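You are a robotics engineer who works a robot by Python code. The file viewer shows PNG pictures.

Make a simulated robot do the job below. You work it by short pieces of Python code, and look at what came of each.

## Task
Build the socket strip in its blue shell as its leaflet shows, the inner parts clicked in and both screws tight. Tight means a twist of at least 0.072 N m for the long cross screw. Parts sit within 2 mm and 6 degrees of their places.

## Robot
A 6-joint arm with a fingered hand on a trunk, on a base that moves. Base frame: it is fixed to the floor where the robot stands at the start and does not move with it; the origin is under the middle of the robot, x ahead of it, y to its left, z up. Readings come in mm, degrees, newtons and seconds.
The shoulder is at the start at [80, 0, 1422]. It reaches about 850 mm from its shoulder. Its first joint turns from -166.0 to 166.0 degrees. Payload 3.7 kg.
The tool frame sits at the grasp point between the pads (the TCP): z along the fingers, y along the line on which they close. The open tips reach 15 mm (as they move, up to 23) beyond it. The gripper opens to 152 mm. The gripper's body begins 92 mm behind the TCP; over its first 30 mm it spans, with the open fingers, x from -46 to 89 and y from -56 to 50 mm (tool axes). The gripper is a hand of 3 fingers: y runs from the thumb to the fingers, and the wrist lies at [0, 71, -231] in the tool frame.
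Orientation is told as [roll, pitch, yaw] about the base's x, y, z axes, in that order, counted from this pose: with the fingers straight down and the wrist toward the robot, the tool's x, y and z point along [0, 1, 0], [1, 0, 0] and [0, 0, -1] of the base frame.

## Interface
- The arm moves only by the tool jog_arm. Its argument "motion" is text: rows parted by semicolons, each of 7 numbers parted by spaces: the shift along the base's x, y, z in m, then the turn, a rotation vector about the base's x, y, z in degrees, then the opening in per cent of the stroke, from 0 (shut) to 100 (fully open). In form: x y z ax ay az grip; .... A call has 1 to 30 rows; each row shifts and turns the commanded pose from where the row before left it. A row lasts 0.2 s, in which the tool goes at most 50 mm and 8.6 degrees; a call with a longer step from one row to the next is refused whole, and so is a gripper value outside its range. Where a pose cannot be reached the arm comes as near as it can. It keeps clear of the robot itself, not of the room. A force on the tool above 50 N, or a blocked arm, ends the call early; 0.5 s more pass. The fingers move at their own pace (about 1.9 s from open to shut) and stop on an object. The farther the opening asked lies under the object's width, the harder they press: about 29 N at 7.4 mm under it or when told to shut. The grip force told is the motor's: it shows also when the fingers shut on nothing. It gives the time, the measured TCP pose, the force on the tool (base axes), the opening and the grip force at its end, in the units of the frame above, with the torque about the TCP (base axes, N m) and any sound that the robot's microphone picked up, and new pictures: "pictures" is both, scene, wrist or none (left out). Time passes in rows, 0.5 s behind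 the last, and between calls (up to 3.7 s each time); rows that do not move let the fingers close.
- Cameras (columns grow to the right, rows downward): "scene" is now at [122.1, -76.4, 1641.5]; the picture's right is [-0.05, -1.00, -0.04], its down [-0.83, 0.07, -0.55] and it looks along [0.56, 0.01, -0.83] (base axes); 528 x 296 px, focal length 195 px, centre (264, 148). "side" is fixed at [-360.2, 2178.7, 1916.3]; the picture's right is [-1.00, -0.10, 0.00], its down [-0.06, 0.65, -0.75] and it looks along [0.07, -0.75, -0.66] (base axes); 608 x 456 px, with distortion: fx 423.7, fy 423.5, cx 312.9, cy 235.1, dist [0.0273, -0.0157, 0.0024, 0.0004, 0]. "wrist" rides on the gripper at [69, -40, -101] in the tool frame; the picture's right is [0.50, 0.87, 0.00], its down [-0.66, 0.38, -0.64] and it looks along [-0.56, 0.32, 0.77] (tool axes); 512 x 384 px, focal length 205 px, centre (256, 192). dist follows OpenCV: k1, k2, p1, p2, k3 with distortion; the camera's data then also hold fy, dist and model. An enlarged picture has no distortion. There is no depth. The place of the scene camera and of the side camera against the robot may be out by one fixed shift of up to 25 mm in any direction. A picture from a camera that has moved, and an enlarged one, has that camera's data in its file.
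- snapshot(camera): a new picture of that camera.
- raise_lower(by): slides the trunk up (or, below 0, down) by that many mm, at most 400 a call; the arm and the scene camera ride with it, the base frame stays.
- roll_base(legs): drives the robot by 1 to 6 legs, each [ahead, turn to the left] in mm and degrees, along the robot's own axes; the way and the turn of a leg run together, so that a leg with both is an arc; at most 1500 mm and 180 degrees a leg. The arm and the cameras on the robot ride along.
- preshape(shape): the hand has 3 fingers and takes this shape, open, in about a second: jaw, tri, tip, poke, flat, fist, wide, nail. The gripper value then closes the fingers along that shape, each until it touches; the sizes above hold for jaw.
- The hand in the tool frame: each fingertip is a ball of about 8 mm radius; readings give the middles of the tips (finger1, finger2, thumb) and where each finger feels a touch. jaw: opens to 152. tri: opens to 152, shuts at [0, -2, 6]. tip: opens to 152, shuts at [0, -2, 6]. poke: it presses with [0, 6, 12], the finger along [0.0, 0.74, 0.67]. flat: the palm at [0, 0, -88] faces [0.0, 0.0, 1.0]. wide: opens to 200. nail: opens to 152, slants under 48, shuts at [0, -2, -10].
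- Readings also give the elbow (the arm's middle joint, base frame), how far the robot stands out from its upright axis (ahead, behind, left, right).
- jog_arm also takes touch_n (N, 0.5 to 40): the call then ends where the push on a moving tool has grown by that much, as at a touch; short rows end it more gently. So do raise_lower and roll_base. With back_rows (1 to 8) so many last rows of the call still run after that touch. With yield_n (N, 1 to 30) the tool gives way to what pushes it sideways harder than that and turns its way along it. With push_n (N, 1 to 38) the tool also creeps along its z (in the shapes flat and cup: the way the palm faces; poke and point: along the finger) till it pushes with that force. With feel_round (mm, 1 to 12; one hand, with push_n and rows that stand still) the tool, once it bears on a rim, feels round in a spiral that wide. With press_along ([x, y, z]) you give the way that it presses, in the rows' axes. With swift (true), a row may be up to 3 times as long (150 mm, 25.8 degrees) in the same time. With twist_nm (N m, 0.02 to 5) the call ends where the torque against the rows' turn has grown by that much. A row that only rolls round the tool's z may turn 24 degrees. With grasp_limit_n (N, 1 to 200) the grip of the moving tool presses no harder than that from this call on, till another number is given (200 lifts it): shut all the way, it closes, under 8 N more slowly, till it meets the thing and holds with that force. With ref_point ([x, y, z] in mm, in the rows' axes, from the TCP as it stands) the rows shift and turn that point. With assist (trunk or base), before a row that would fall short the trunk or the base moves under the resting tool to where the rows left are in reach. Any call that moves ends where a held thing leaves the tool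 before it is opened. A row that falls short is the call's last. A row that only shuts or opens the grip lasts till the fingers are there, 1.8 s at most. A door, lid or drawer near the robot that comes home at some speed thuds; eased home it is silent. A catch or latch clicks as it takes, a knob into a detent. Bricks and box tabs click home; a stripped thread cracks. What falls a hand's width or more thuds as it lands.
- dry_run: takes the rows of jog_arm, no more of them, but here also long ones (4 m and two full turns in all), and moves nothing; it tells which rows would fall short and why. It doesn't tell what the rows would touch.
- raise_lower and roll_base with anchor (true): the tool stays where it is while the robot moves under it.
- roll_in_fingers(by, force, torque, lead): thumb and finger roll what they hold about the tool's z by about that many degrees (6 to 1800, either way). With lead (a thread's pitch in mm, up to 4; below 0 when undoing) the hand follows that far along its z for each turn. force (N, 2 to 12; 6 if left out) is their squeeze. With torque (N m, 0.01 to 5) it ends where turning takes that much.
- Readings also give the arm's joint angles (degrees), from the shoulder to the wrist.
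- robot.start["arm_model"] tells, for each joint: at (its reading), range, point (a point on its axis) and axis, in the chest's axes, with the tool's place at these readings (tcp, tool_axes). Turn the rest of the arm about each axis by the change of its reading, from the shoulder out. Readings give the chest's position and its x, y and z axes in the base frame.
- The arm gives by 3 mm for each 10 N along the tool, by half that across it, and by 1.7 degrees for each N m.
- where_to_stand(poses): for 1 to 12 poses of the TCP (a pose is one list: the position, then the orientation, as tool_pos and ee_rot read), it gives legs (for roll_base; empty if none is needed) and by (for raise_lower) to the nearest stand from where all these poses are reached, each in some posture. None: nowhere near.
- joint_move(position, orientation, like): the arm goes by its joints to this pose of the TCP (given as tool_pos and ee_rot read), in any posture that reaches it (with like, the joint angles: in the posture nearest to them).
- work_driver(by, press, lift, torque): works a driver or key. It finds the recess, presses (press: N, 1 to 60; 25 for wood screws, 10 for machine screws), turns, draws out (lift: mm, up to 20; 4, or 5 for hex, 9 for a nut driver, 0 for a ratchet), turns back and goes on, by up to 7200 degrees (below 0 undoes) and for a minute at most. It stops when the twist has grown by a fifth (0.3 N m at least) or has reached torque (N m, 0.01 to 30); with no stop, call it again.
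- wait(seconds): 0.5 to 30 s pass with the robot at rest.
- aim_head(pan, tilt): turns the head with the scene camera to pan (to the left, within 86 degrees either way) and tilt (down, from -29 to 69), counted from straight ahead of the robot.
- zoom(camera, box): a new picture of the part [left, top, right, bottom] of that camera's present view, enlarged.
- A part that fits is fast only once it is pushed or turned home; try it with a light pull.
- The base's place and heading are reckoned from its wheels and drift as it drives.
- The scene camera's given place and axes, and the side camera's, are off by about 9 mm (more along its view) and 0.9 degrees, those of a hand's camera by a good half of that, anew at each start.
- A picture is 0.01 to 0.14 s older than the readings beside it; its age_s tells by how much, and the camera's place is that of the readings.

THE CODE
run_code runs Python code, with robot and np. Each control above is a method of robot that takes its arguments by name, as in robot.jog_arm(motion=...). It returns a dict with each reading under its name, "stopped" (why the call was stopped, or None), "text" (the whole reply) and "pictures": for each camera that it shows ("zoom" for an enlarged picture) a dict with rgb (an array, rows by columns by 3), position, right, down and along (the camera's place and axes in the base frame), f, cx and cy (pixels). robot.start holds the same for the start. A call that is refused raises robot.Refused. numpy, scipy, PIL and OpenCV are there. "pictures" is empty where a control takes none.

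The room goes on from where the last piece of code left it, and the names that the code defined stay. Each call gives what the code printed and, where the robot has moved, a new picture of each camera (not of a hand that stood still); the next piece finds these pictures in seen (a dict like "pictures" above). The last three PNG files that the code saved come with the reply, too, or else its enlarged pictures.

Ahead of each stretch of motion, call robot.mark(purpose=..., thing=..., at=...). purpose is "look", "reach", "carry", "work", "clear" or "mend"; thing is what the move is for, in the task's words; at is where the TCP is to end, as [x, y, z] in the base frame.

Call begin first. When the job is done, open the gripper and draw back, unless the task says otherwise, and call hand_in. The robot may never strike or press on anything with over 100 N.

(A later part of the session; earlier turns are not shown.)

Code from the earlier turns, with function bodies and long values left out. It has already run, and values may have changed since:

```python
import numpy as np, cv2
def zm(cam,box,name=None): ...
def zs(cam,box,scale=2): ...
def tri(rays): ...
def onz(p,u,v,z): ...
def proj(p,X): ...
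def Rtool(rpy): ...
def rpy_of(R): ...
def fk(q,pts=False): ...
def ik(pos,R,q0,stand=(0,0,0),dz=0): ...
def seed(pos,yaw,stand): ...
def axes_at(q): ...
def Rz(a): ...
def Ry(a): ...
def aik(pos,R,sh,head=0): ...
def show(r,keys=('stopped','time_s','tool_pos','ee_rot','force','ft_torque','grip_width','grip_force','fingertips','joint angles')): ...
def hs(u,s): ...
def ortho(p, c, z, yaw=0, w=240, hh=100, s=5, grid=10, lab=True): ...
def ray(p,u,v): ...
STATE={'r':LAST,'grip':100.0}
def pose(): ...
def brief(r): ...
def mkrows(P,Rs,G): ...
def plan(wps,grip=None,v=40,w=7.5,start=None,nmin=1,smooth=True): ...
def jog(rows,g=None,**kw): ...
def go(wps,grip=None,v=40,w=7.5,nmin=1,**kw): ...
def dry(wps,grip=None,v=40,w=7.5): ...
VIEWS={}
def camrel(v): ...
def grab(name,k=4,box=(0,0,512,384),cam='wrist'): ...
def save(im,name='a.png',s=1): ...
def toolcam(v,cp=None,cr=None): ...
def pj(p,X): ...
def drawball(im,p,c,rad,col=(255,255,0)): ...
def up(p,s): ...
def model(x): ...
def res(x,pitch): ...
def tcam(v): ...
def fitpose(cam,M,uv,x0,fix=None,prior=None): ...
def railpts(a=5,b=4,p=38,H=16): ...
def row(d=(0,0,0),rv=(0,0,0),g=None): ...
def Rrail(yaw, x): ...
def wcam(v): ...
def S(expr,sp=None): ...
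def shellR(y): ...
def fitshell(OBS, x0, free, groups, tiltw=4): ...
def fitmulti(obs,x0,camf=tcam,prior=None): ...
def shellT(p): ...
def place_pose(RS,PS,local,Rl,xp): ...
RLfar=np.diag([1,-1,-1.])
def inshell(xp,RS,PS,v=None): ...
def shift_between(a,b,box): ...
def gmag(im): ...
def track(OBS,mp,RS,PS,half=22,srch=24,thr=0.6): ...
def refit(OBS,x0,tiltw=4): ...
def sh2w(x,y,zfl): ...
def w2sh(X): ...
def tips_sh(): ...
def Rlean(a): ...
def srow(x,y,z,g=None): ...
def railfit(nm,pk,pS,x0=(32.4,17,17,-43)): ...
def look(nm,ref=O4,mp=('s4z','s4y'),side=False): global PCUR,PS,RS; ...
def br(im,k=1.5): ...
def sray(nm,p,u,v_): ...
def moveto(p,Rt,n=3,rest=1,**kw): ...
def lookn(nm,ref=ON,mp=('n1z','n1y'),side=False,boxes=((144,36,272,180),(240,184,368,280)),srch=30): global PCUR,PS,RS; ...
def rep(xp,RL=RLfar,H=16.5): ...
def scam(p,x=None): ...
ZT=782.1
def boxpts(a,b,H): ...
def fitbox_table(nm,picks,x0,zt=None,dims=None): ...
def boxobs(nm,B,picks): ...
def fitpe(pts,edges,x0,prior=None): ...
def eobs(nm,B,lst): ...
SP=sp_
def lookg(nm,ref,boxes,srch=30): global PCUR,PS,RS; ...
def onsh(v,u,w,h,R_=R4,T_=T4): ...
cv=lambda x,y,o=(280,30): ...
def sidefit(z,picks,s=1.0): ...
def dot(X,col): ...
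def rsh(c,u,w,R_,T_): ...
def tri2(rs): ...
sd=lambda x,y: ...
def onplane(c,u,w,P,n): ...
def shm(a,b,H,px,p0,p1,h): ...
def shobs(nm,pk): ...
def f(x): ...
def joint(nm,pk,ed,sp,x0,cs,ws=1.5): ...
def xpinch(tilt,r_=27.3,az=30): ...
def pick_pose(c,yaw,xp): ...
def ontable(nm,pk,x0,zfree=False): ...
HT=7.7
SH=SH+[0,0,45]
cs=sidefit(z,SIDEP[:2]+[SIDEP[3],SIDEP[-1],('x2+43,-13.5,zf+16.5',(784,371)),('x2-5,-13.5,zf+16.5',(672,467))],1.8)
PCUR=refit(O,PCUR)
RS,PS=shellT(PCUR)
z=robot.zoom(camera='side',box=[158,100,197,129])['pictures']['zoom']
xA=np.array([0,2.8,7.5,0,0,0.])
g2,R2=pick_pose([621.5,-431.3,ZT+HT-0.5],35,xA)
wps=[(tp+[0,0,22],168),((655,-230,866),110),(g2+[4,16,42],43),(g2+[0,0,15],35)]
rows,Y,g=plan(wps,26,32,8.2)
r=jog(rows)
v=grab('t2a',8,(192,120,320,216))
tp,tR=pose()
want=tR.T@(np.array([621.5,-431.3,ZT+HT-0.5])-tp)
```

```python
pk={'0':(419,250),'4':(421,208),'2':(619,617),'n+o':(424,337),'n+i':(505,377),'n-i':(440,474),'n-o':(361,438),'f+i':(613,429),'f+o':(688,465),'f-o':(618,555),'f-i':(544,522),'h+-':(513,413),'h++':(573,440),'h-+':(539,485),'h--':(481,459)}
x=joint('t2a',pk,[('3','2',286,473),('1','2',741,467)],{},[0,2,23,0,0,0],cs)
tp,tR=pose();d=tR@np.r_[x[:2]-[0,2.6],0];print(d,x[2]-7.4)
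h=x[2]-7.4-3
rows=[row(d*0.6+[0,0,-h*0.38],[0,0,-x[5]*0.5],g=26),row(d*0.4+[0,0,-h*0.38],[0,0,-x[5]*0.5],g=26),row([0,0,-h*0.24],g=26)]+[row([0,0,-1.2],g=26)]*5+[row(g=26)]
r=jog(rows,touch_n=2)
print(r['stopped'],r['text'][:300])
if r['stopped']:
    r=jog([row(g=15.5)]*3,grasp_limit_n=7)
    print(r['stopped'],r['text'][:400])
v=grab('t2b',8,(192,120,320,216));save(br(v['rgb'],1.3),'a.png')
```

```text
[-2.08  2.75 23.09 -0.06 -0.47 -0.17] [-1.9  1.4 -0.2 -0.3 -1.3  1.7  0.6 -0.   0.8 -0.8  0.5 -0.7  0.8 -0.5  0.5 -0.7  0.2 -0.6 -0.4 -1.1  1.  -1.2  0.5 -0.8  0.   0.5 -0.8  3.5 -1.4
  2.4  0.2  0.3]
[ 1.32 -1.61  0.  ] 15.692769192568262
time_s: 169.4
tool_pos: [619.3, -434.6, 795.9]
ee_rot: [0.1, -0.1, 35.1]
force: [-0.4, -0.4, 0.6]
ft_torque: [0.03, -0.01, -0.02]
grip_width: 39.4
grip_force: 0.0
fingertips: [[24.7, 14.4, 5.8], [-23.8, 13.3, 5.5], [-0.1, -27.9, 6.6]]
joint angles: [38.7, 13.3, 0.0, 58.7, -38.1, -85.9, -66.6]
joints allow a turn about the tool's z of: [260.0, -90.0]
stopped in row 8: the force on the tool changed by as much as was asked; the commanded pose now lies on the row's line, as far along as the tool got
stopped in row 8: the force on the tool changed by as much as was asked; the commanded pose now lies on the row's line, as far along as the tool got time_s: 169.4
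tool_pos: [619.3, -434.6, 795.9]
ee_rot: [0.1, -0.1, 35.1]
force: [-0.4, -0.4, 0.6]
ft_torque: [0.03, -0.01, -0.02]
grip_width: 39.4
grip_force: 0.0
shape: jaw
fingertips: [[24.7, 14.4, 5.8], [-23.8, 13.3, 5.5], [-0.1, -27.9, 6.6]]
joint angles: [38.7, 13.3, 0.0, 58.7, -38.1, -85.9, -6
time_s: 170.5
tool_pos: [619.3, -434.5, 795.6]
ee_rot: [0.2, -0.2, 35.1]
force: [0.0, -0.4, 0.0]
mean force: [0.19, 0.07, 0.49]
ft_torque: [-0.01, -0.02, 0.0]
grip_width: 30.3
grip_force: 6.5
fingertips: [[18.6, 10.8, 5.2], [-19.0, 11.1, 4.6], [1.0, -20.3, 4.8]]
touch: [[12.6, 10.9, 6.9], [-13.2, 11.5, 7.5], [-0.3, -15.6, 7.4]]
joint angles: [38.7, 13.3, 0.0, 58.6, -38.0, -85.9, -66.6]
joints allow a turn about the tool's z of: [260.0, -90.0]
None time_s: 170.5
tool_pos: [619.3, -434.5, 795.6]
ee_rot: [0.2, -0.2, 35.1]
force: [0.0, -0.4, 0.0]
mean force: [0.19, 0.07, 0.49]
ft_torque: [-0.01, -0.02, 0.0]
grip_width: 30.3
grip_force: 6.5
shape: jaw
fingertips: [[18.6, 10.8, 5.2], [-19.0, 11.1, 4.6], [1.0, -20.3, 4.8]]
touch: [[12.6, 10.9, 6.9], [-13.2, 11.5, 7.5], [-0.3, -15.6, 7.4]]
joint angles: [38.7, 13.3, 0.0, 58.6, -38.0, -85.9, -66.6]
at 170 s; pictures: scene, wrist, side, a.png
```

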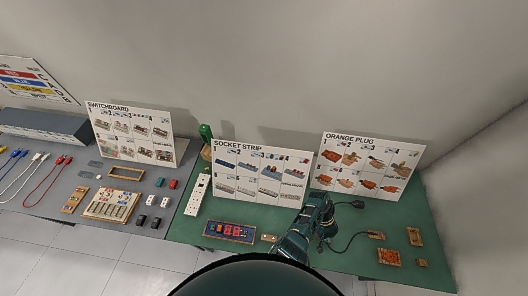

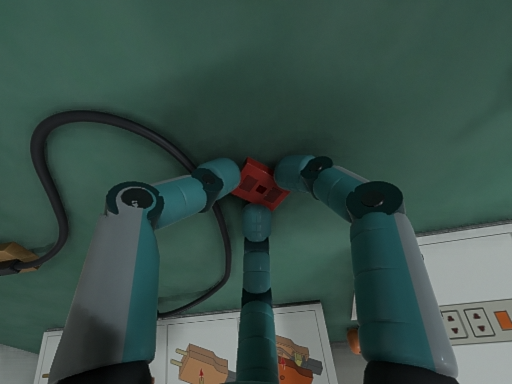

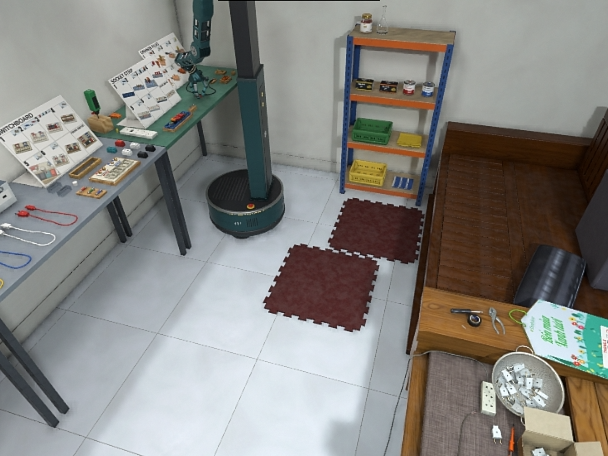

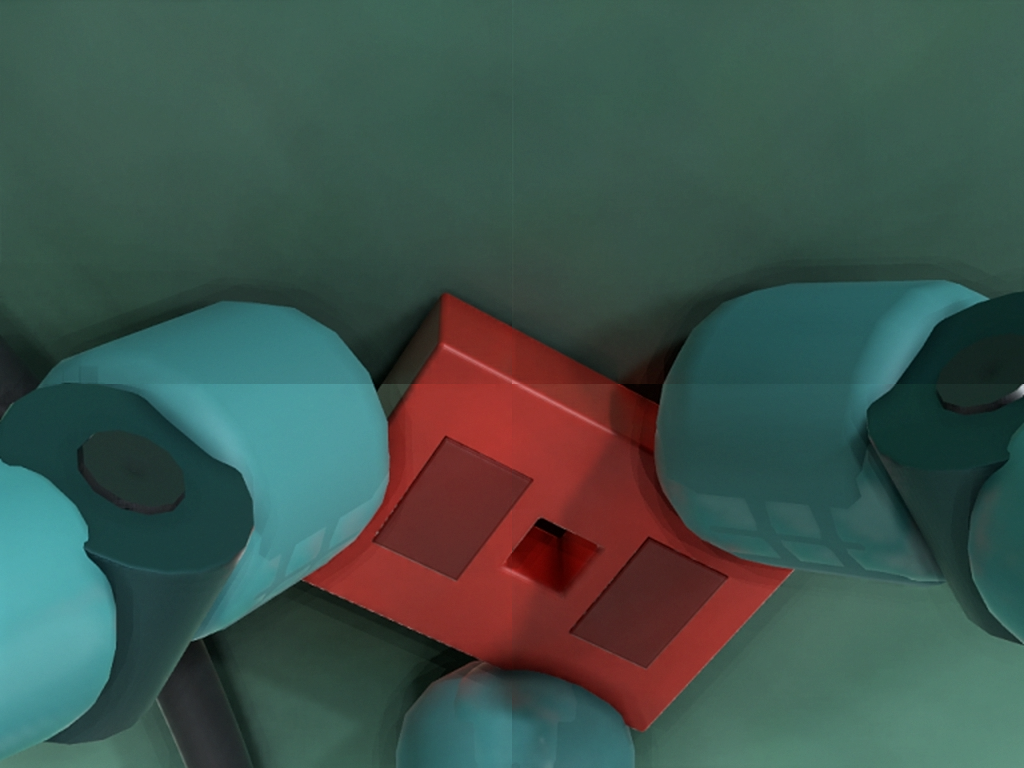

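```python
pk={'0':(442,343),'4':(445,292),'2':(642,732),'n+o':(445,435),'n+i':(533,480),'n-i':(457,580),'n-o':(372,540),'f+i':(649,537),'f+o':(729,576),'f-o':(647,668),'f-i':(569,632),'h+-':(541,516),'h++':(603,547),'h-+':(564,595),'h--':(501,565)}
xC=joint('t2b',pk,[('3','2',303,581),('1','2',793,571)],{},xA,cs)
p,Rt=place_pose(RS,PS,[SP['x2']+38,0,SP['zf']+24+HT+11],RLfar,np.r_[xC[:3],0,0,xC[5]]);print(p,rpy_of(Rt))
tp,tR=pose()
wps=[(tp+[0,0,22],37),((635,-370,858),62),(p+[22,-40,17],148),(p,rpy_of(Rt))]
rows,Y,g=plan(wps,15.5,30,8.2)
print([round(aik(y[:3],Rtool(y[3:]),SH)[1]) for y in Y],len(rows))
t=robot.dry_run(motion='; '.join(rows))['text'];print(t)
if t.startswith('every'):
    robot.mark(purpose='carry',thing='shutter',at=list(p-[0,0,15]))
    r=jog(rows)
    print(r['stopped'],r['text'][:420])
    v=grab('t2c',8,(192,96,320,240));save(br(v['rgb'],1.3),'a.png')
    z=robot.zoom(camera='side',box=[158,100,197,129])['pictures']['zoom'];save(br(z['rgb'],1.5),'b.png',1.8)
```

```text
[-0.23  4.    6.84 -0.22 -0.67  1.49] [-0.2  1.  -0.2 -0.1  0.8  1.5  1.   0.   0.6 -1.4 -0.  -1.4  0.1 -0.8 -0.  -1.1 -0.6 -0.5 -0.6 -1.4  0.  -1.3 -0.8  0.5  0.9  0.7 -0.7  1.8 -0.5
  2.2 -0.3  0.8]
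[ 623.98 -126.23  843.24] [ -0.28  -0.13 170.2 ]
[29, 27, 25, 25, 25, 26, 29, 32, 35, 38, 40, 42, 41, 41, 40, 40, 40, 36, 33] 18
would fall short: row 18 (row 18: the arm would meet the robot's body; short by 7.0 mm and 3.0 degrees; another posture of the arm reaches the last pose; with assist the robot looks for a place from which the rows are in reach)
fingertips at the last pose, as now bent (base frame): [[609.0, -143.0, 838.0], [616.0, -105.0, 838.0], [644.0, -130.0, 838.0]]
at 170 s; pictures: scene, wrist, side
```

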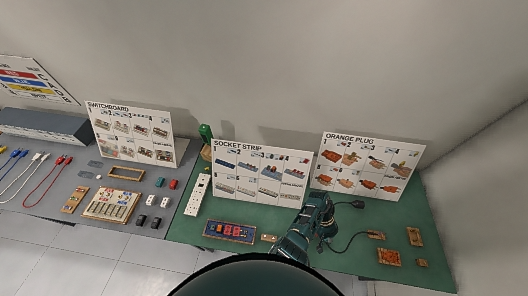

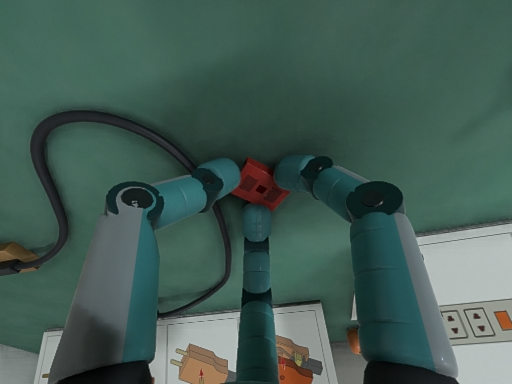

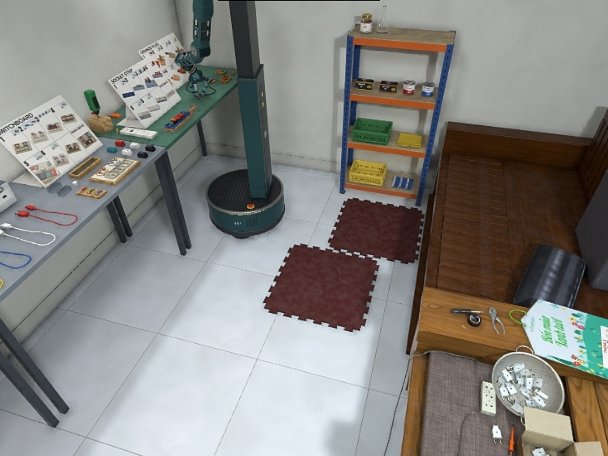

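```python
B0=np.array([325.8,-174.2])
def shl(h,s,zz=1466.5):
    a=np.radians(h);return np.r_[B0+(s+79.2)*np.array([np.cos(a),np.sin(a)]),zz]
def ev(pos,yaw,h,s,zz=1466.5):
    R=Rtool([0,0,yaw]) if np.isscalar(yaw) else yaw
    q,m=aik(pos,R,shl(h,s,zz),h)
    if q is None: return None,m,0
    rb=-(343*np.sin(np.radians(q[1]+5.0)))
    back=rb*np.cos(np.radians(q[0]));lat=abs(rb*np.sin(np.radians(q[0])))
    return q,m,max(95-back,lat-115)
def show(n,*a):
    q,m,c=ev(*a);print('   ',n,None if q is None else q[[0,1,3,4,5,6]].round(0),'margin',round(m,1),'mast',round(c))
show('chk',p,170.2,0,0)
for h in(25,35,45):
    print('heading',h)
    show('post3',p,170.2,h,0)
    for s in(0,60,100,140,170):
        print('  s',s,shl(h,s).round(0))
        show('cover pick',[812,107,800],78.6,h,s);show('cover lift',[790,80,850],90,h,s);show('cover place',[635,-55.6,815],168.6,h,s)
```

```text
chk [ -22.  -22.  106.  -26.  -51. -138.] margin 34.1 mast 2
heading 25
    post3 [  15.  -22.  106.  -17.  -47. -153.] margin 19.0 mast -4
  s 0 [ 398. -141. 1466.]
    cover pick None margin -81.4 mast 0
    cover lift None margin -15.7 mast 0
    cover place [  -6.  -15.   95.  -33.  -52. -124.] margin 48.0 mast 34
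  s 60 [ 452. -115. 1466.]
    cover pick None margin -37.1 mast 0
    cover lift [ -13.   27.   49.  -31. -102.  -51.] margin 13.3 mast 270
    cover place [  -8.  -25.  101.  -35.  -51. -119.] margin 41.4 mast -19
  s 100 [ 488.  -98. 1466.]
    cover pick None margin -9.0 mast 0
    cover lift [ -15.   18.   64.  -31. -107.  -53.] margin 7.7 mast 223
    cover place [ -11.  -31.  104.  -38.  -50. -113.] margin 35.3 mast -51
  s 140 [ 524.  -82. 1466.]
    cover pick [-16.  24.  41. -24. -98. -35.] margin 16.5 mast 257
    cover lift [ -16.   10.   75.  -31. -111.  -54.] margin 3.9 mast 181
    cover place [ -19.  -37.  106.  -42.  -52. -103.] margin 29.5 mast -56
  s 170 [ 552.  -69. 1466.]
    cover pick [ -17.   17.   54.  -23. -103.  -36.] margin 11.5 mast 217
    cover lift [ -18.    5.   82.  -31. -113.  -53.] margin 1.8 mast 152
    cover place [-38. -40. 106. -44. -62. -85.] margin 25.6 mast 7
heading 35
    post3 [  30.  -21.  105.  -13.  -46. -159.] margin 12.9 mast 11
  s 0 [ 391. -129. 1466.]
    cover pick None margin -80.4 mast 0
    cover lift None margin -14.6 mast 0
    cover place [   9.  -15.   95.  -31.  -50. -128.] margin 43.7 mast 35
  s 60 [ 440.  -94. 1466.]
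    cover pick None margin -35.1 mast 0
    cover lift [   0.   26.   51.  -32. -101.  -54.] margin 14.5 mast 271
    cover place [  12.  -25.  101.  -30.  -46. -130.] margin 41.5 mast -17
  s 100 [ 473.  -71. 1466.]
    cover pick None margin -6.3 mast 0
    cover lift [   0.   17.   65.  -33. -105.  -57.] margin 9.7 mast 223
    cover place [  17.  -30.  104.  -29.  -41. -134.] margin 35.5 mast -46
  s 140 [ 505.  -48. 1466.]
    cover pick [ -0.  23.  44. -27. -97. -40.] margin 17.6 mast 255
    cover lift [   0.    9.   77.  -34. -108.  -59.] margin 6.9 mast 179
    cover place [  29.  -36.  106.  -21.  -33. -148.] margin 24.1 mast -31
  s 170 [ 530.  -31. 1466.]
    cover pick [  -0.   15.   56.  -27. -101.  -42.] margin 13.5 mast 215
    cover lift [   0.    4.   83.  -34. -109.  -60.] margin 5.7 mast 148
    cover place [ 51. -39. 106.   7. -27. 170.] margin 1.6 mast 36
heading 45
    post3 [  44.  -20.  105.  -10.  -45. -164.] margin 7.6 mast 30
  s 0 [ 382. -118. 1466.]
    cover pick None margin -81.4 mast 0
    cover lift None margin -15.7 mast 0
    cover place [  22.  -15.   94.  -29.  -49. -133.] margin 39.3 mast 42
  s 60 [ 424.  -76. 1466.]
    cover pick None margin -37.1 mast 0
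    cover lift [ 13.  27.  49. -34. -98. -57.] margin 16.6 mast 270
    cover place [  31.  -23.  100.  -24.  -42. -142.] margin 29.7 mast 4
  s 100 [ 453.  -47. 1466.]
    cover pick None margin -9.0 mast 0
    cover lift [  15.   18.   64.  -35. -102.  -61.] margin 12.6 mast 223
    cover place [  42.  -28.  103.  -16.  -37. -156.] margin 15.7 mast -5
  s 140 [ 481.  -19. 1466.]
    cover pick [ 15.  24.  41. -29. -94. -44.] margin 21.0 mast 257
    cover lift [  16.   10.   75.  -36. -104.  -64.] margin 10.7 mast 181
    cover place [ 60. -32. 104.   4. -32. 174.] margin -2.0 mast 19
  s 170 [ 502.    2. 1466.]
    cover pick [ 17.  17.  54. -30. -98. -47.] margin 17.2 mast 217
    cover lift [  18.    5.   82.  -36. -105.  -67.] margin 10.3 mast 152
    cover place [ 79. -34. 105.  25. -36. 141.] margin 30.7 mast 65
at 170 s; pictures: none, as the robot has not moved
```

```python
tp,tR=pose()
wps=[(tp+[0,0,24],39),((603,-385,858),75),((598,-343,862),108)]
rows,Y,g=plan(wps,15.5,30,8.2)
print([round(aik(y[:3],Rtool(y[3:]),SH)[1]) for y in Y],len(rows))
t=robot.dry_run(motion='; '.join(rows))['text'];print(t)
assert t.startswith('every')
robot.mark(purpose='carry',thing='shutter',at=list(p-[0,0,15]))
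r=jog(rows);print(r['stopped'],r['text'][:100])
r=robot.roll_base(legs=[[0,40]]);STATE['r']=r
print(r['text'][:900])
```

```text
[29, 27, 27, 29, 31, 34, 36, 40, 44, 44, 42, 41] 11
every row is in reach
fingertips at the last pose, as now bent (base frame): [[577.0, -338.0, 857.0], [613.0, -326.0, 857.0], [605.0, -363.0, 857.0]]
time_s: 173.1
tool_pos: [598.3, -343.6, 862.4]
ee_rot: [0.1, 0.4, 108.4]
force: [-0.5, -0.3, 0.9]
ft_torque: [0.01, 0.01, 0.01]
grip_width: 28.0
grip_force: 6.9
fingertips: [[19.7, 11.2, 5.8], [-18.9, 11.5, 6.5], [0.4, -20.2, 4.5]]
touch: [[13.3, 11.6, 8.2], [-12.8, 11.6, 7.8], [0.3, -14.6, 7.7]]
joint angles: [29.9, -16.5, 0.0, 106.4, -29.4, -60.9, -130.8]
joints allow a turn about the tool's z of: [80.0, -20.0]
None time_s: 173.1
tool_pos: [598.3, -343.6, 862.4]
ee_rot: [0.1, 0.4, 108.4]
force: [-0.5, -0.3, 0.9]
ft
time_s: 175.5
tool_pos: [641.6, -120.0, 861.4]
ee_rot: [0.0, 0.4, 149.5]
force: [0.7, -1.1, -1.2]
ft_torque: [-0.04, 0.01, 0.0]
grip_width: 28.4
grip_force: 4.9
shape: jaw
fingertips: [[19.1, 10.8, 4.8], [-18.9, 11.5, 6.5], [-0.3, -21.3, 6.3]]
touch: [[12.4, 10.6, 7.8], [-12.6, 11.3, 8.6], [-0.1, -14.8, 8.0]]
joint angles: [30.1, -16.5, 0.0, 106.4, -29.3, -60.8, -130.8]
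elbow: [319.1, -133.4, 1131.2]
trunk travel left (down, up): [-826.0, 14.0]
robot x, y, heading: [325.0, -170.2, 41.0]
stands out: [327.0, 268.0, 304.0, 304.0]
chest position: [324.0, -173.0, 1465.5]
chest axes: [[0.7551, 0.6556, -0.0001], [-0.6556, 0.7551, 0.0002], [0.0002, -0.0001, 1.0]]
head pan, tilt: [-2.8, 56.2]
at 176 s; pictures: scene, wrist, side
```

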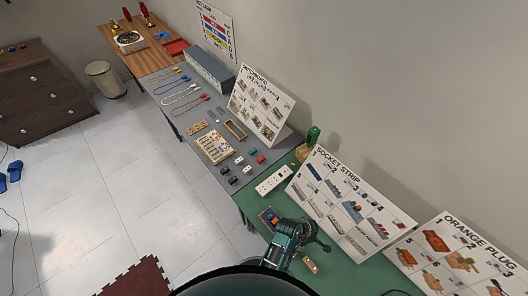

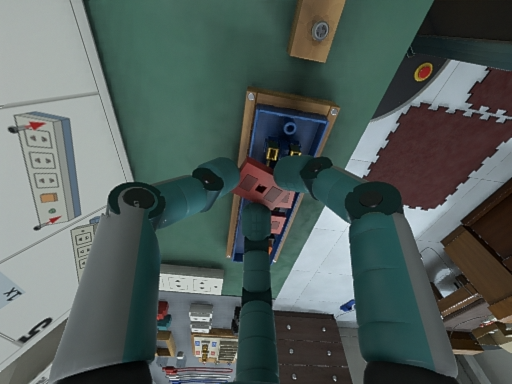

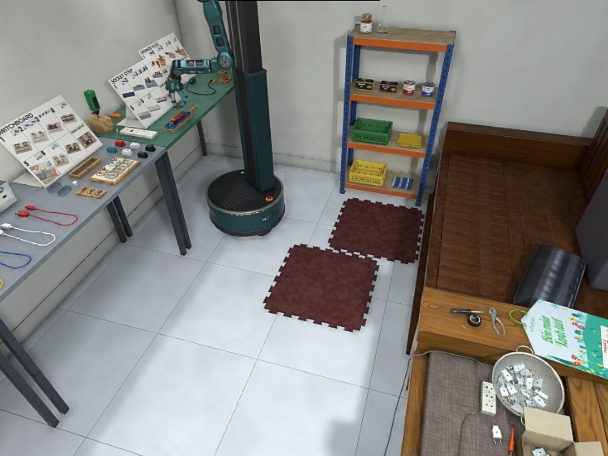

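```python
def getSH():
    r=STATE['r'];t=r['text']
    import re
    c=np.array(eval(re.search(r'chest position: (\[.*?\])',t).group(1)));h=eval(re.search(r'robot x, y, heading: (\[.*?\])',t).group(1))[2]
    return c+[79.7*np.cos(np.radians(h)),79.7*np.sin(np.radians(h)),0],h
SH,HD=getSH();print(SH,HD)
v=grab('t2d',8,(224,84,352,228))
im=br(v['rgb'],1.4).copy()
EX=['x2+43,13.5,zf+16.5','x2+43,5.5,zf+16.5','x2+43,-5.5,zf+16.5','x2+43,-13.5,zf+16.5','x2+33,13.5,zf+16.5','xb,0,zb','L,W,0','L,-W,0']
for e in EX:
    u=pj(wcam(v),RS@S(e)+PS);cv2.circle(im,(int(round(u[0])),int(round(u[1]))),3,(255,0,255),1);print(e,u.round(0))
save(im,'a.png')
```

```text
[ 384.15 -120.71 1465.5 ] 41.0
x2+43,13.5,zf+16.5 [353. 436.]
x2+43,5.5,zf+16.5 [433. 451.]
x2+43,-5.5,zf+16.5 [542. 471.]
x2+43,-13.5,zf+16.5 [620. 485.]
x2+33,13.5,zf+16.5 [331. 528.]
xb,0,zb [534. 275.]
L,W,0 [261. 103.]
L,-W,0 [860. 226.]
at 176 s; pictures: a.png
```

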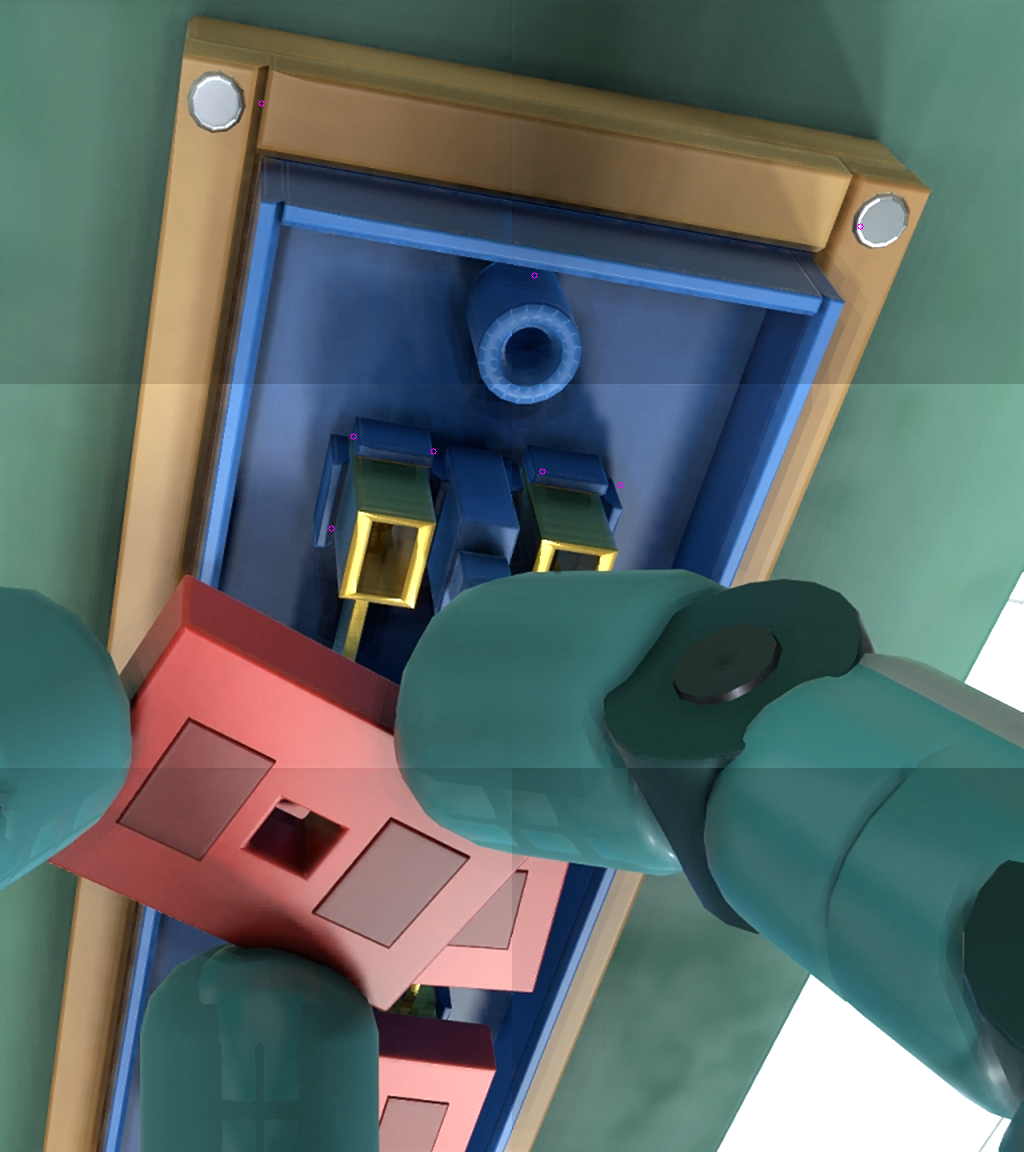

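```python
OB=[('t2d',e,u,v_) for e,u,v_ in [('x2+43,13.5,zf+16.5',358,511),('x2+43,5.5,zf+16.5',435,524),('x2+43,-5.5,zf+16.5',541,541),('x2+43,-13.5,zf+16.5',617,553),('x2+33,13.5,zf+16.5',338,597),('x2+33,5.5,zf+16.5',415,608),('xb,0,zb',530,353),('L,W,0',261,203),('L,-W,0',844,301),('x2-12.9,-17.9,zf+24.4',531,992),('x2-38+12.9,-17.9,zf+24.4',496,1068)]]
Pprev=PCUR.copy()
PCUR=refit(OB,PCUR);RS,PS=shellT(PCUR)
for nm,ex,u,v_ in OB: print((pj(wcam(VIEWS[nm]),RS@S(ex)+PS)-[u,v_]).round(1),end=' ')
pkD={'0':(185,628),'4':(188,575),'2':(385,1011),'n+o':(189,717),'n+i':(276,761),'n-i':(200,860),'n-o':(116,821),'f+i':(390,817),'f+o':(470,856),'f-o':(390,948),'f-i':(313,912),'h+-':(283,795),'h++':(350,829),'h-+':(308,879),'h--':(241,845)}
xD=joint('t2d',pkD,[('3','2',50,862),('1','2',527,858)],{},xC,cs);rep(xD,H=HT)
xD2=xD.copy();xD2[3:5]*=0.5
p,Rt=place_pose(RS,PS,[SP['x2']+38,0,SP['zf']+24+HT+8],RLfar,xD2);print(p,rpy_of(Rt),aik(p,Rt,SH,HD))
rows,Y,g=plan([(p,rpy_of(Rt))],15.5,12,6)
t=robot.dry_run(motion='; '.join(rows+[srow(0,0,-14)]))['text'];print(t)
assert t.startswith('every')
robot.mark(purpose='carry',thing='shutter',at=list(p-[0,0,12]))
r=jog(rows);print(r['stopped'],r['text'][:420])
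v=grab('t2e',8,(224,84,352,228));save(br(v['rgb'],1.4),'a.png')
O=track(OB,{'t2d':'t2e'},RS,PS,srch=30);PCUR=refit(O,PCUR);RS,PS=shellT(PCUR);rep(xD,H=HT);print([(o[1],round(o[2]),round(o[3])) for o in O])
z=robot.zoom(camera='side',box=[158,100,197,129])['pictures']['zoom'];save(br(z['rgb'],1.5),'b.png',1.8)
```

```text
shell [631.   -47.91 805.68  -9.77   0.02   0.05] n 11 rms 2.15 med 0.81
[0.1 0.8] [ 0.8 -0.4] [ 0.6 -1.3] [ 0.6 -1.8] [0.8 0.4] [-1.2  0.4] [-1.   1.7] [-0.2 -0.7] [0.  0.3] [-7.4  5. ] [ 1.8 -2.1] [-0.48  4.07  8.07 -0.08 -0.2   1.32] [-0.3 -0.6 -0.1  0.2  0.7  1.3  0.2  0.4  0.3 -0.7  0.7 -0.7  0.4 -0.6  1.  -0.1  0.  -0.  -1.1 -1.8 -1.  -1.3 -0.   2.9 -3.7 -0.4 -1.8 -1.8  2.8
  3.  -0.9  1.6]
part [67.37 19.05 47.65] turn [  0.4    0.15 -22.05] foot [67.36 19.1  52.43]
[ 623.07 -118.22  840.96] [  0.09  -0.01 171.55] (array([  36.53,  -20.57,    0.  ,  104.62,  -11.75,  -45.4 , -161.77]), np.float64(10.228051982543178))
every row is in reach
fingertips at the last pose, as now bent (base frame): [[610.0, -136.0, 823.0], [615.0, -98.0, 822.0], [644.0, -122.0, 822.0]]
time_s: 176.9
tool_pos: [623.8, -117.0, 841.3]
ee_rot: [0.2, 0.0, 171.5]
force: [-0.1, 0.1, -0.2]
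ft_torque: [0.01, -0.03, 0.01]
grip_width: 28.4
grip_force: 5.3
fingertips: [[19.1, 10.8, 4.8], [-19.2, 10.2, 4.8], [-0.3, -21.3, 6.3]]
touch: [[12.9, 10.4, 8.2], [-12.8, 10.7, 8.1], [-0.1, -15.5, 8.1]]
joint angles: [36.2, -20.6, 0.0, 104.8, -12.0, -45.7, -161.5]
joints allow a turn about the tool's z of: [110.0, 0.0]
None time_s: 176.9
tool_pos: [623.8, -117.0, 841.3]
ee_rot: [0.2, 0.0, 171.5]
force: [-0.1, 0.1, -0.2]
ft_torque: [0.01, -0.03, 0.01]
grip_width: 28.4
grip_force: 5.3
shape: jaw
fingertips: [[19.1, 10.8, 4.8], [-19.2, 10.2, 4.8], [-0.3, -21.3, 6.3]]
touch: [[12.9, 10.4, 8.2], [-12.8, 10.7, 8.1], [-0.1, -15.5, 8.1]]
joint angles: [36.2, -20.6, 0.0, 104.8, -12.0, -45.7, -161.5]
elbow: [298.4, -126.5, 1134.4]
joints allow a 
shell [631.13 -46.92 806.19  -9.8   -0.06   0.09] n 3 rms 0.96 med 0.47
part [69.99  0.59 26.94] turn [-0.01  0.08 -0.02] foot [69.98  0.58 31.72]
[('xb,0,zb', 431, 477), ('L,W,0', 213, 213), ('L,-W,0', 747, 541)]
at 177 s; pictures: scene, wrist, side, a.png, b.png
```

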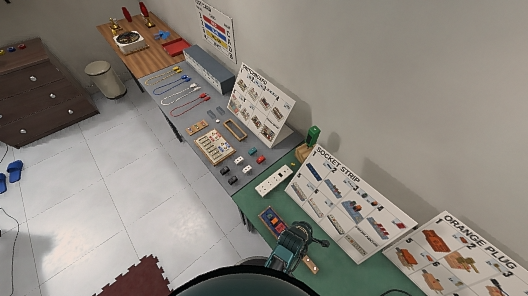

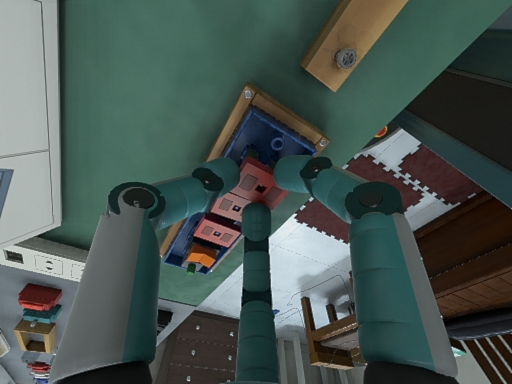

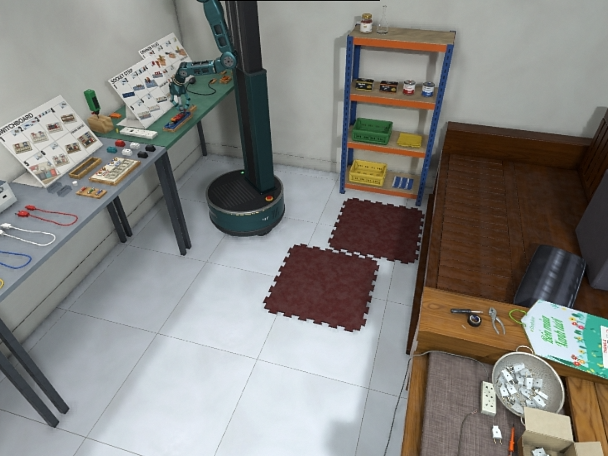

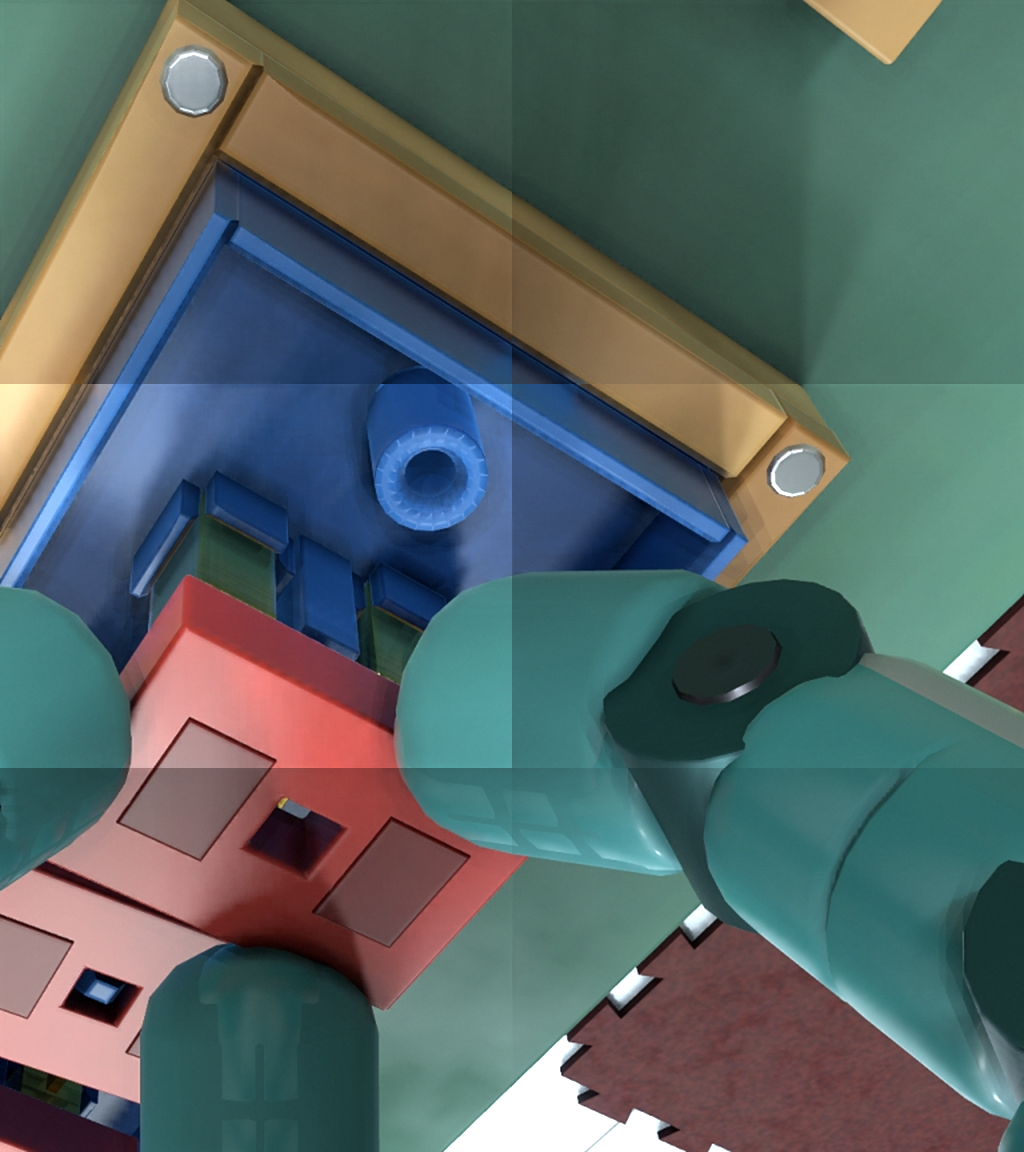

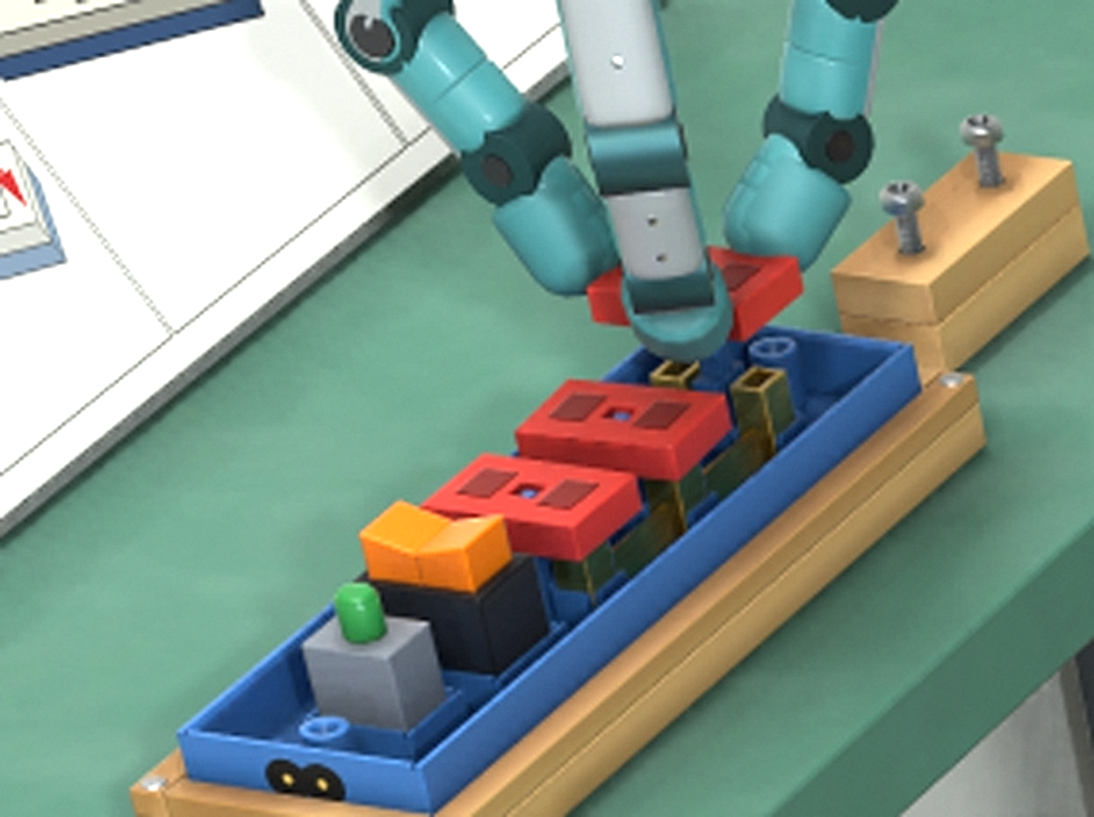

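```python
OC=O+[('t2e',e,u,v_) for e,u,v_ in [('x2+38+tl,to,zf',186,477),('x2+38-tl,to,zf',131,560),('x2,0,zp',99,989)]]
PCUR=refit(OC,PCUR);RS,PS=shellT(PCUR)
SIDE2=[('-L,W,0',(178,735)),('-L,-W,0',(421,766)),('L,-W,0',(912,345)),('x2+43,-13.5,zf+16.5',(785,371)),('x2+33,-13.5,zf+16.5',(763,391)),('xb,0,zb',(772,346)),('-xb,0,zb',(323,727))]
cs=sidefit(z,SIDE2,1.8)
xE=joint('t2e',pkD,[('3','2',50,862),('1','2',527,858)],{'3':(587,286),'7':(593,319),'1':(799,257),'5':(804,290),'6':(737,341)},xC,cs)
l,Rl=rep(xE,H=HT);ft=l+Rl@[0,0,HT]
dx,dy=SP['x2']+38-ft[0],-ft[1];print(dx,dy)
assert abs(dx)<1.5 and abs(dy)<1.5
robot.mark(purpose='work',thing='shutter',at=list(pose()[0]-[0,0,12]))
r=jog([srow(dx*0.6,dy*0.6,-2.5),srow(dx*0.4,dy*0.4,-3),srow(0,0,-2.2)]+[srow(0,0,-1.3)]*5+[row()],touch_n=2.2)
print(r['stopped'],r['text'][:460])
v=grab('t2f',8,(224,84,352,228));save(br(v['rgb'],1.4),'a.png')
O=track(OC,{'t2e':'t2f'},RS,PS,srch=30);PCUR=refit(O,PCUR);RS,PS=shellT(PCUR);rep(xE,H=HT)
z=robot.zoom(camera='side',box=[158,100,197,129])['pictures']['zoom'];save(br(z['rgb'],1.5),'b.png',1.8)
```

```text
shell [631.37 -46.99 806.15  -9.92  -0.13   0.1 ] n 6 rms 1.78 med 1.06
[ -0.37  -0.13   0.45 -35.88  -6.24 -13.  ] [-0.8 -1.2  0.3  0.5 -0.3 -0.8  0.4 -0.1 -0.3 -0.2  0.   1.1  0.7  0.7]
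[-0.38  4.    7.92  0.33 -0.35  1.53] [ 0.4 -0.6 -0.2 -0.  -0.2  1.1  0.6  0.5  0.5 -0.6  0.4 -0.5  0.1 -0.2  1.1 -0.2 -0.1 -0.4 -1.6 -2.  -1.3 -1.3  0.1  2.9 -3.6 -0.4 -2.  -1.7  2.7
  3.1 -1.7  1.2 -1.5 -1.1  0.4  1.4 -1.1 -1.3  1.7  1.  11.7 -0.4]
part [70.08  0.56 27.05] turn [ 0.4   0.31 -0.11] foot [70.04  0.62 31.83]
0.21297166683403645 -0.6151715503875183
time_s: 179.0
tool_pos: [622.7, -119.4, 830.0]
ee_rot: [0.2, 0.0, 171.4]
force: [0.1, -1.0, 0.7]
ft_torque: [0.0, -0.01, -0.03]
grip_width: 28.4
grip_force: 5.1
fingertips: [[19.1, 10.8, 4.8], [-19.0, 10.1, 5.0], [-0.3, -21.3, 6.3]]
touch: [[13.1, 10.9, 8.8], [-13.0, 11.0, 8.7], [0.2, -15.5, 7.6]]
joint angles: [36.5, -20.2, 0.0, 102.0, -12.3, -43.3, -161.0]
joints allow a turn about the tool's z of: [120.0, 0.0]
stopped in row 8: the force on the tool changed by as much as was asked; the commanded pose now lies on the row's line, as far along as the tool got
stopped in row 8: the force on the tool changed by as much as was asked; the commanded pose now lies on the row's line, as far along as the tool got time_s: 179.0
tool_pos: [622.7, -119.4, 830.0]
ee_rot: [0.2, 0.0, 171.4]
force: [0.1, -1.0, 0.7]
ft_torque: [0.0, -0.01, -0.03]
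grip_width: 28.4
grip_force: 5.1
shape: jaw
fingertips: [[19.1, 10.8, 4.8], [-19.0, 10.1, 5.0], [-0.3, -21.3, 6.3]]
touch: [[13.1, 10.9, 8.8], [-13.0, 11.0, 8.7], [0.2, -15.5, 7.6]]
joint angles: [36.5, -20.2, 0.0, 102.0, -12.3, -43.3, -161.0]
elbow: [297.8, -127.1, 1134.7]
joints allow a turn about the tool's z of: [120.0, 0.0]
t
shell [630.72 -48.8  806.21  -9.92   0.     0.05] n 5 rms 2.19 med 1.38
part [70.67  0.24 15.86] turn [ 0.38  0.17 -0.21] foot [70.65  0.29 20.64]
at 179 s; pictures: scene, wrist, side, a.png, b.png
```

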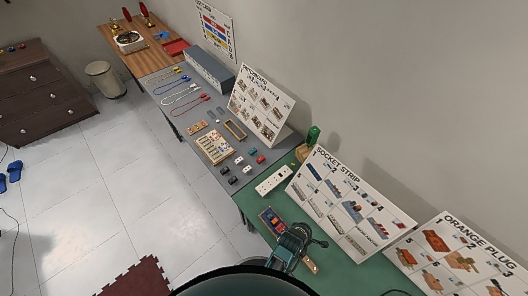

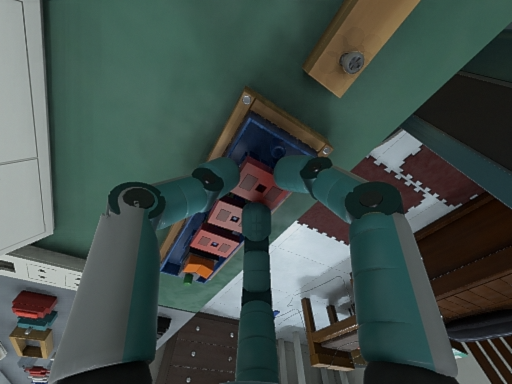

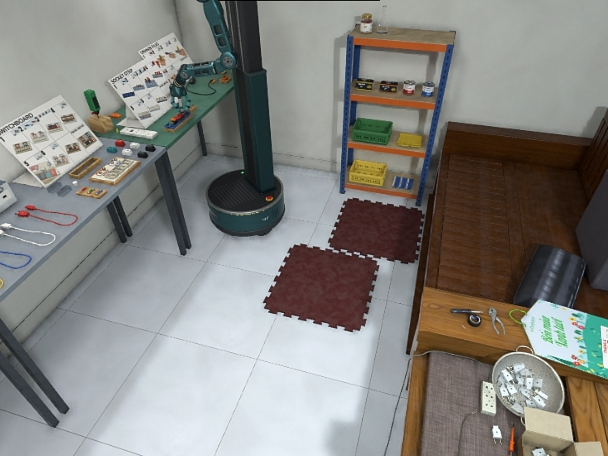

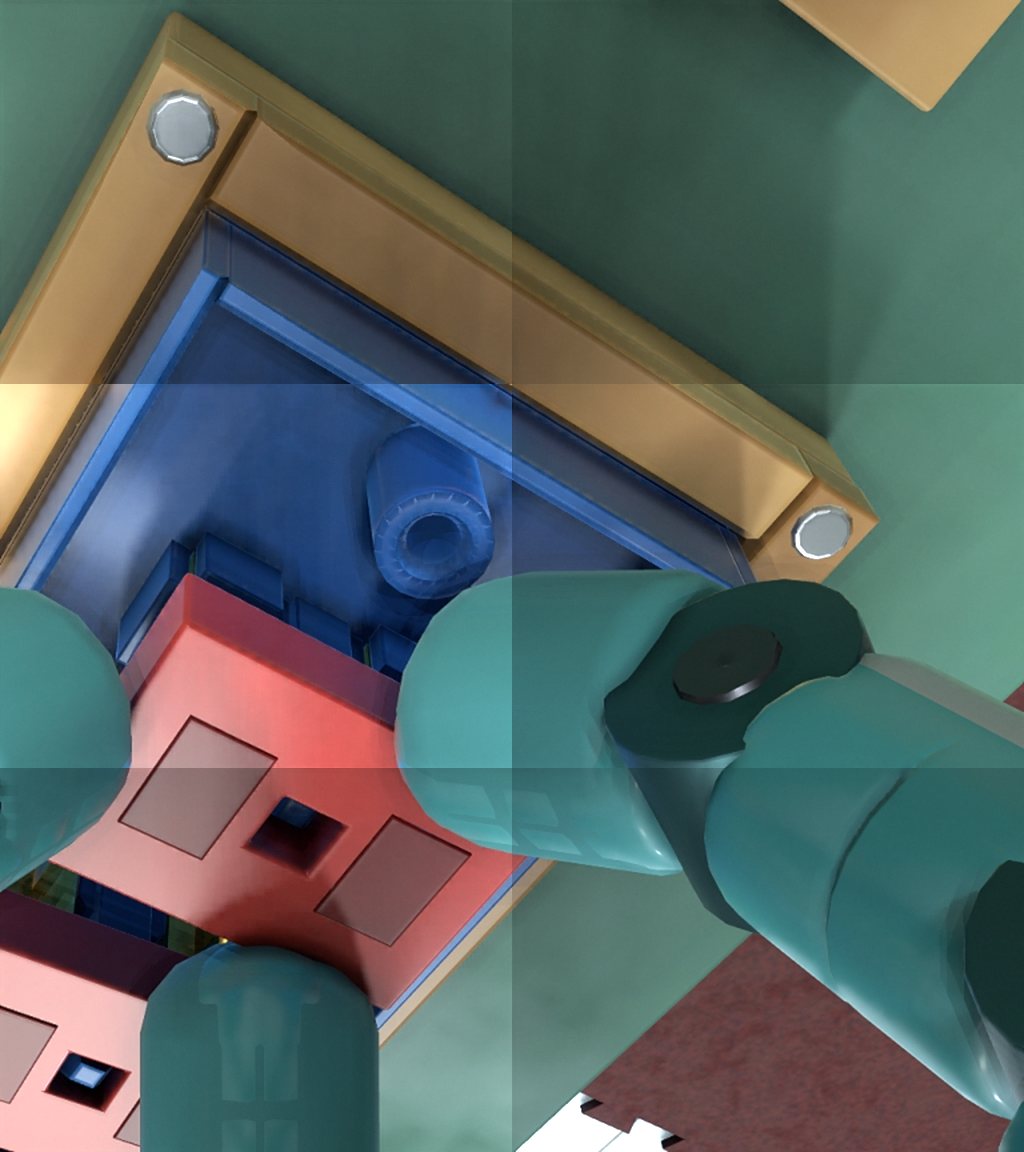

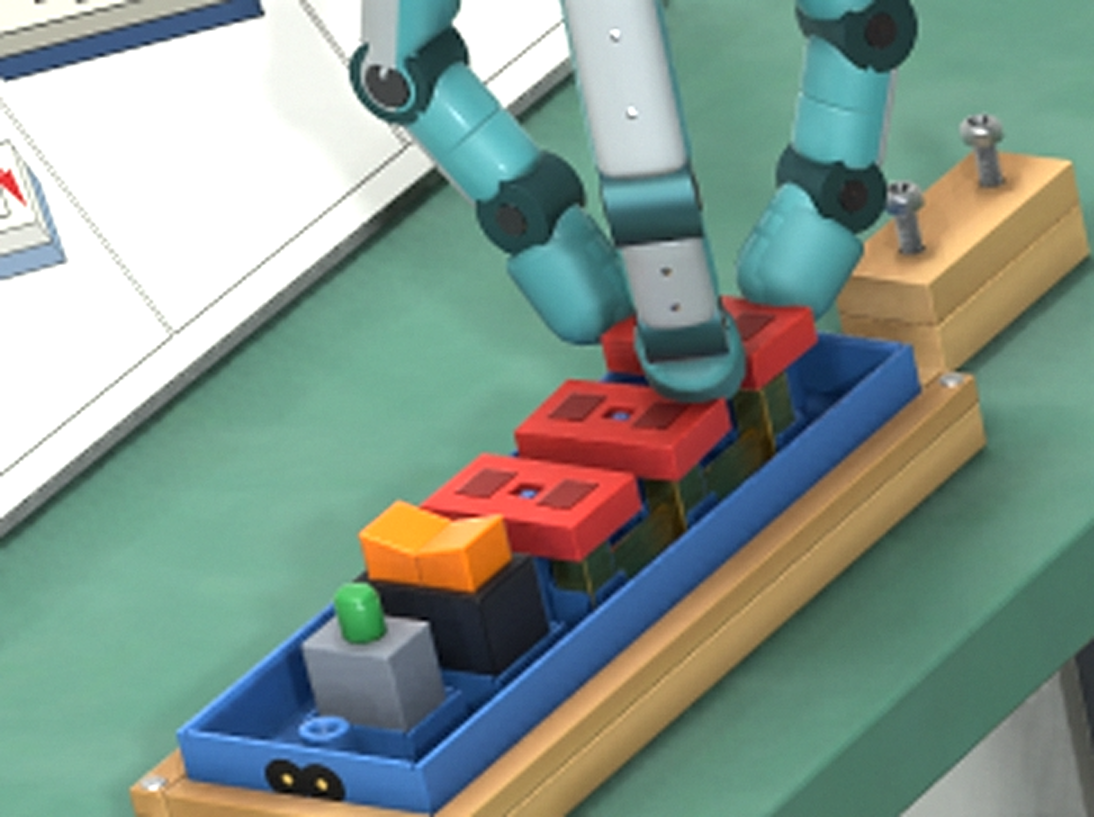

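```python
rows=[srow(0.0,0,1.0,g=23),srow(0.3,0,1.5,g=24),srow(0,0,3,g=24),srow(-0.3,-1.7,3,g=24),srow(-0.3,-2.0,0.8,g=3),row(g=3)]
print(robot.dry_run(motion='; '.join(rows+[srow(0,0,-8,g=3)]))['text'][:200])
r=jog(rows,grasp_limit_n=200)
print(r['stopped'],r['text'][:300]);print(tips_sh())
z=robot.zoom(camera='side',box=[158,100,197,129])['pictures']['zoom'];save(br(z['rgb'],1.5),'b.png',1.8)
```

```text
every row is in reach
fingertips at the last pose, as now bent (base frame): [[605.0, -135.0, 827.0], [611.0, -98.0, 826.0], [640.0, -121.0, 825.0]]
time_s: 180.7
tool_pos: [619.1, -118.7, 840.1]
ee_rot: [0.2, 0.0, 171.4]
force: [0.0, -0.4, 0.0]
ft_torque: [-0.01, 0.05, -0.03]
grip_width: 9.7
grip_force: 25.9
fingertips: [[7.0, 4.6, 4.0], [-7.9, 3.9, 4.1], [-0.2, -9.3, 4.0]]
joint angles: [36.0, -21.3, 0.0, 104.9, -12.4, -45.2, -160.8]
joints allow a turn about the tool's z of: [110.0, 0.0]
None time_s: 180.7
tool_pos: [619.1, -118.7, 840.1]
ee_rot: [0.2, 0.0, 171.4]
force: [0.0, -0.4, 0.0]
ft_torque: [-0.01, 0.05, -0.03]
grip_width: 9.7
grip_force: 25.9
shape: jaw
fingertips: [[7.0, 4.6, 4.0], [-7.9, 3.9, 4.1], [-0.2, -9.3, 4.0]]
joint angles: [36.0, -21.3, 0.0, 104.9, -12.4, -45.2, -160.8
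[[77.98 -3.86 42.38]
 [63.07 -3.51 42.23]
 [70.46  9.87 42.37]]
at 181 s; pictures: scene, wrist, side, b.png
```

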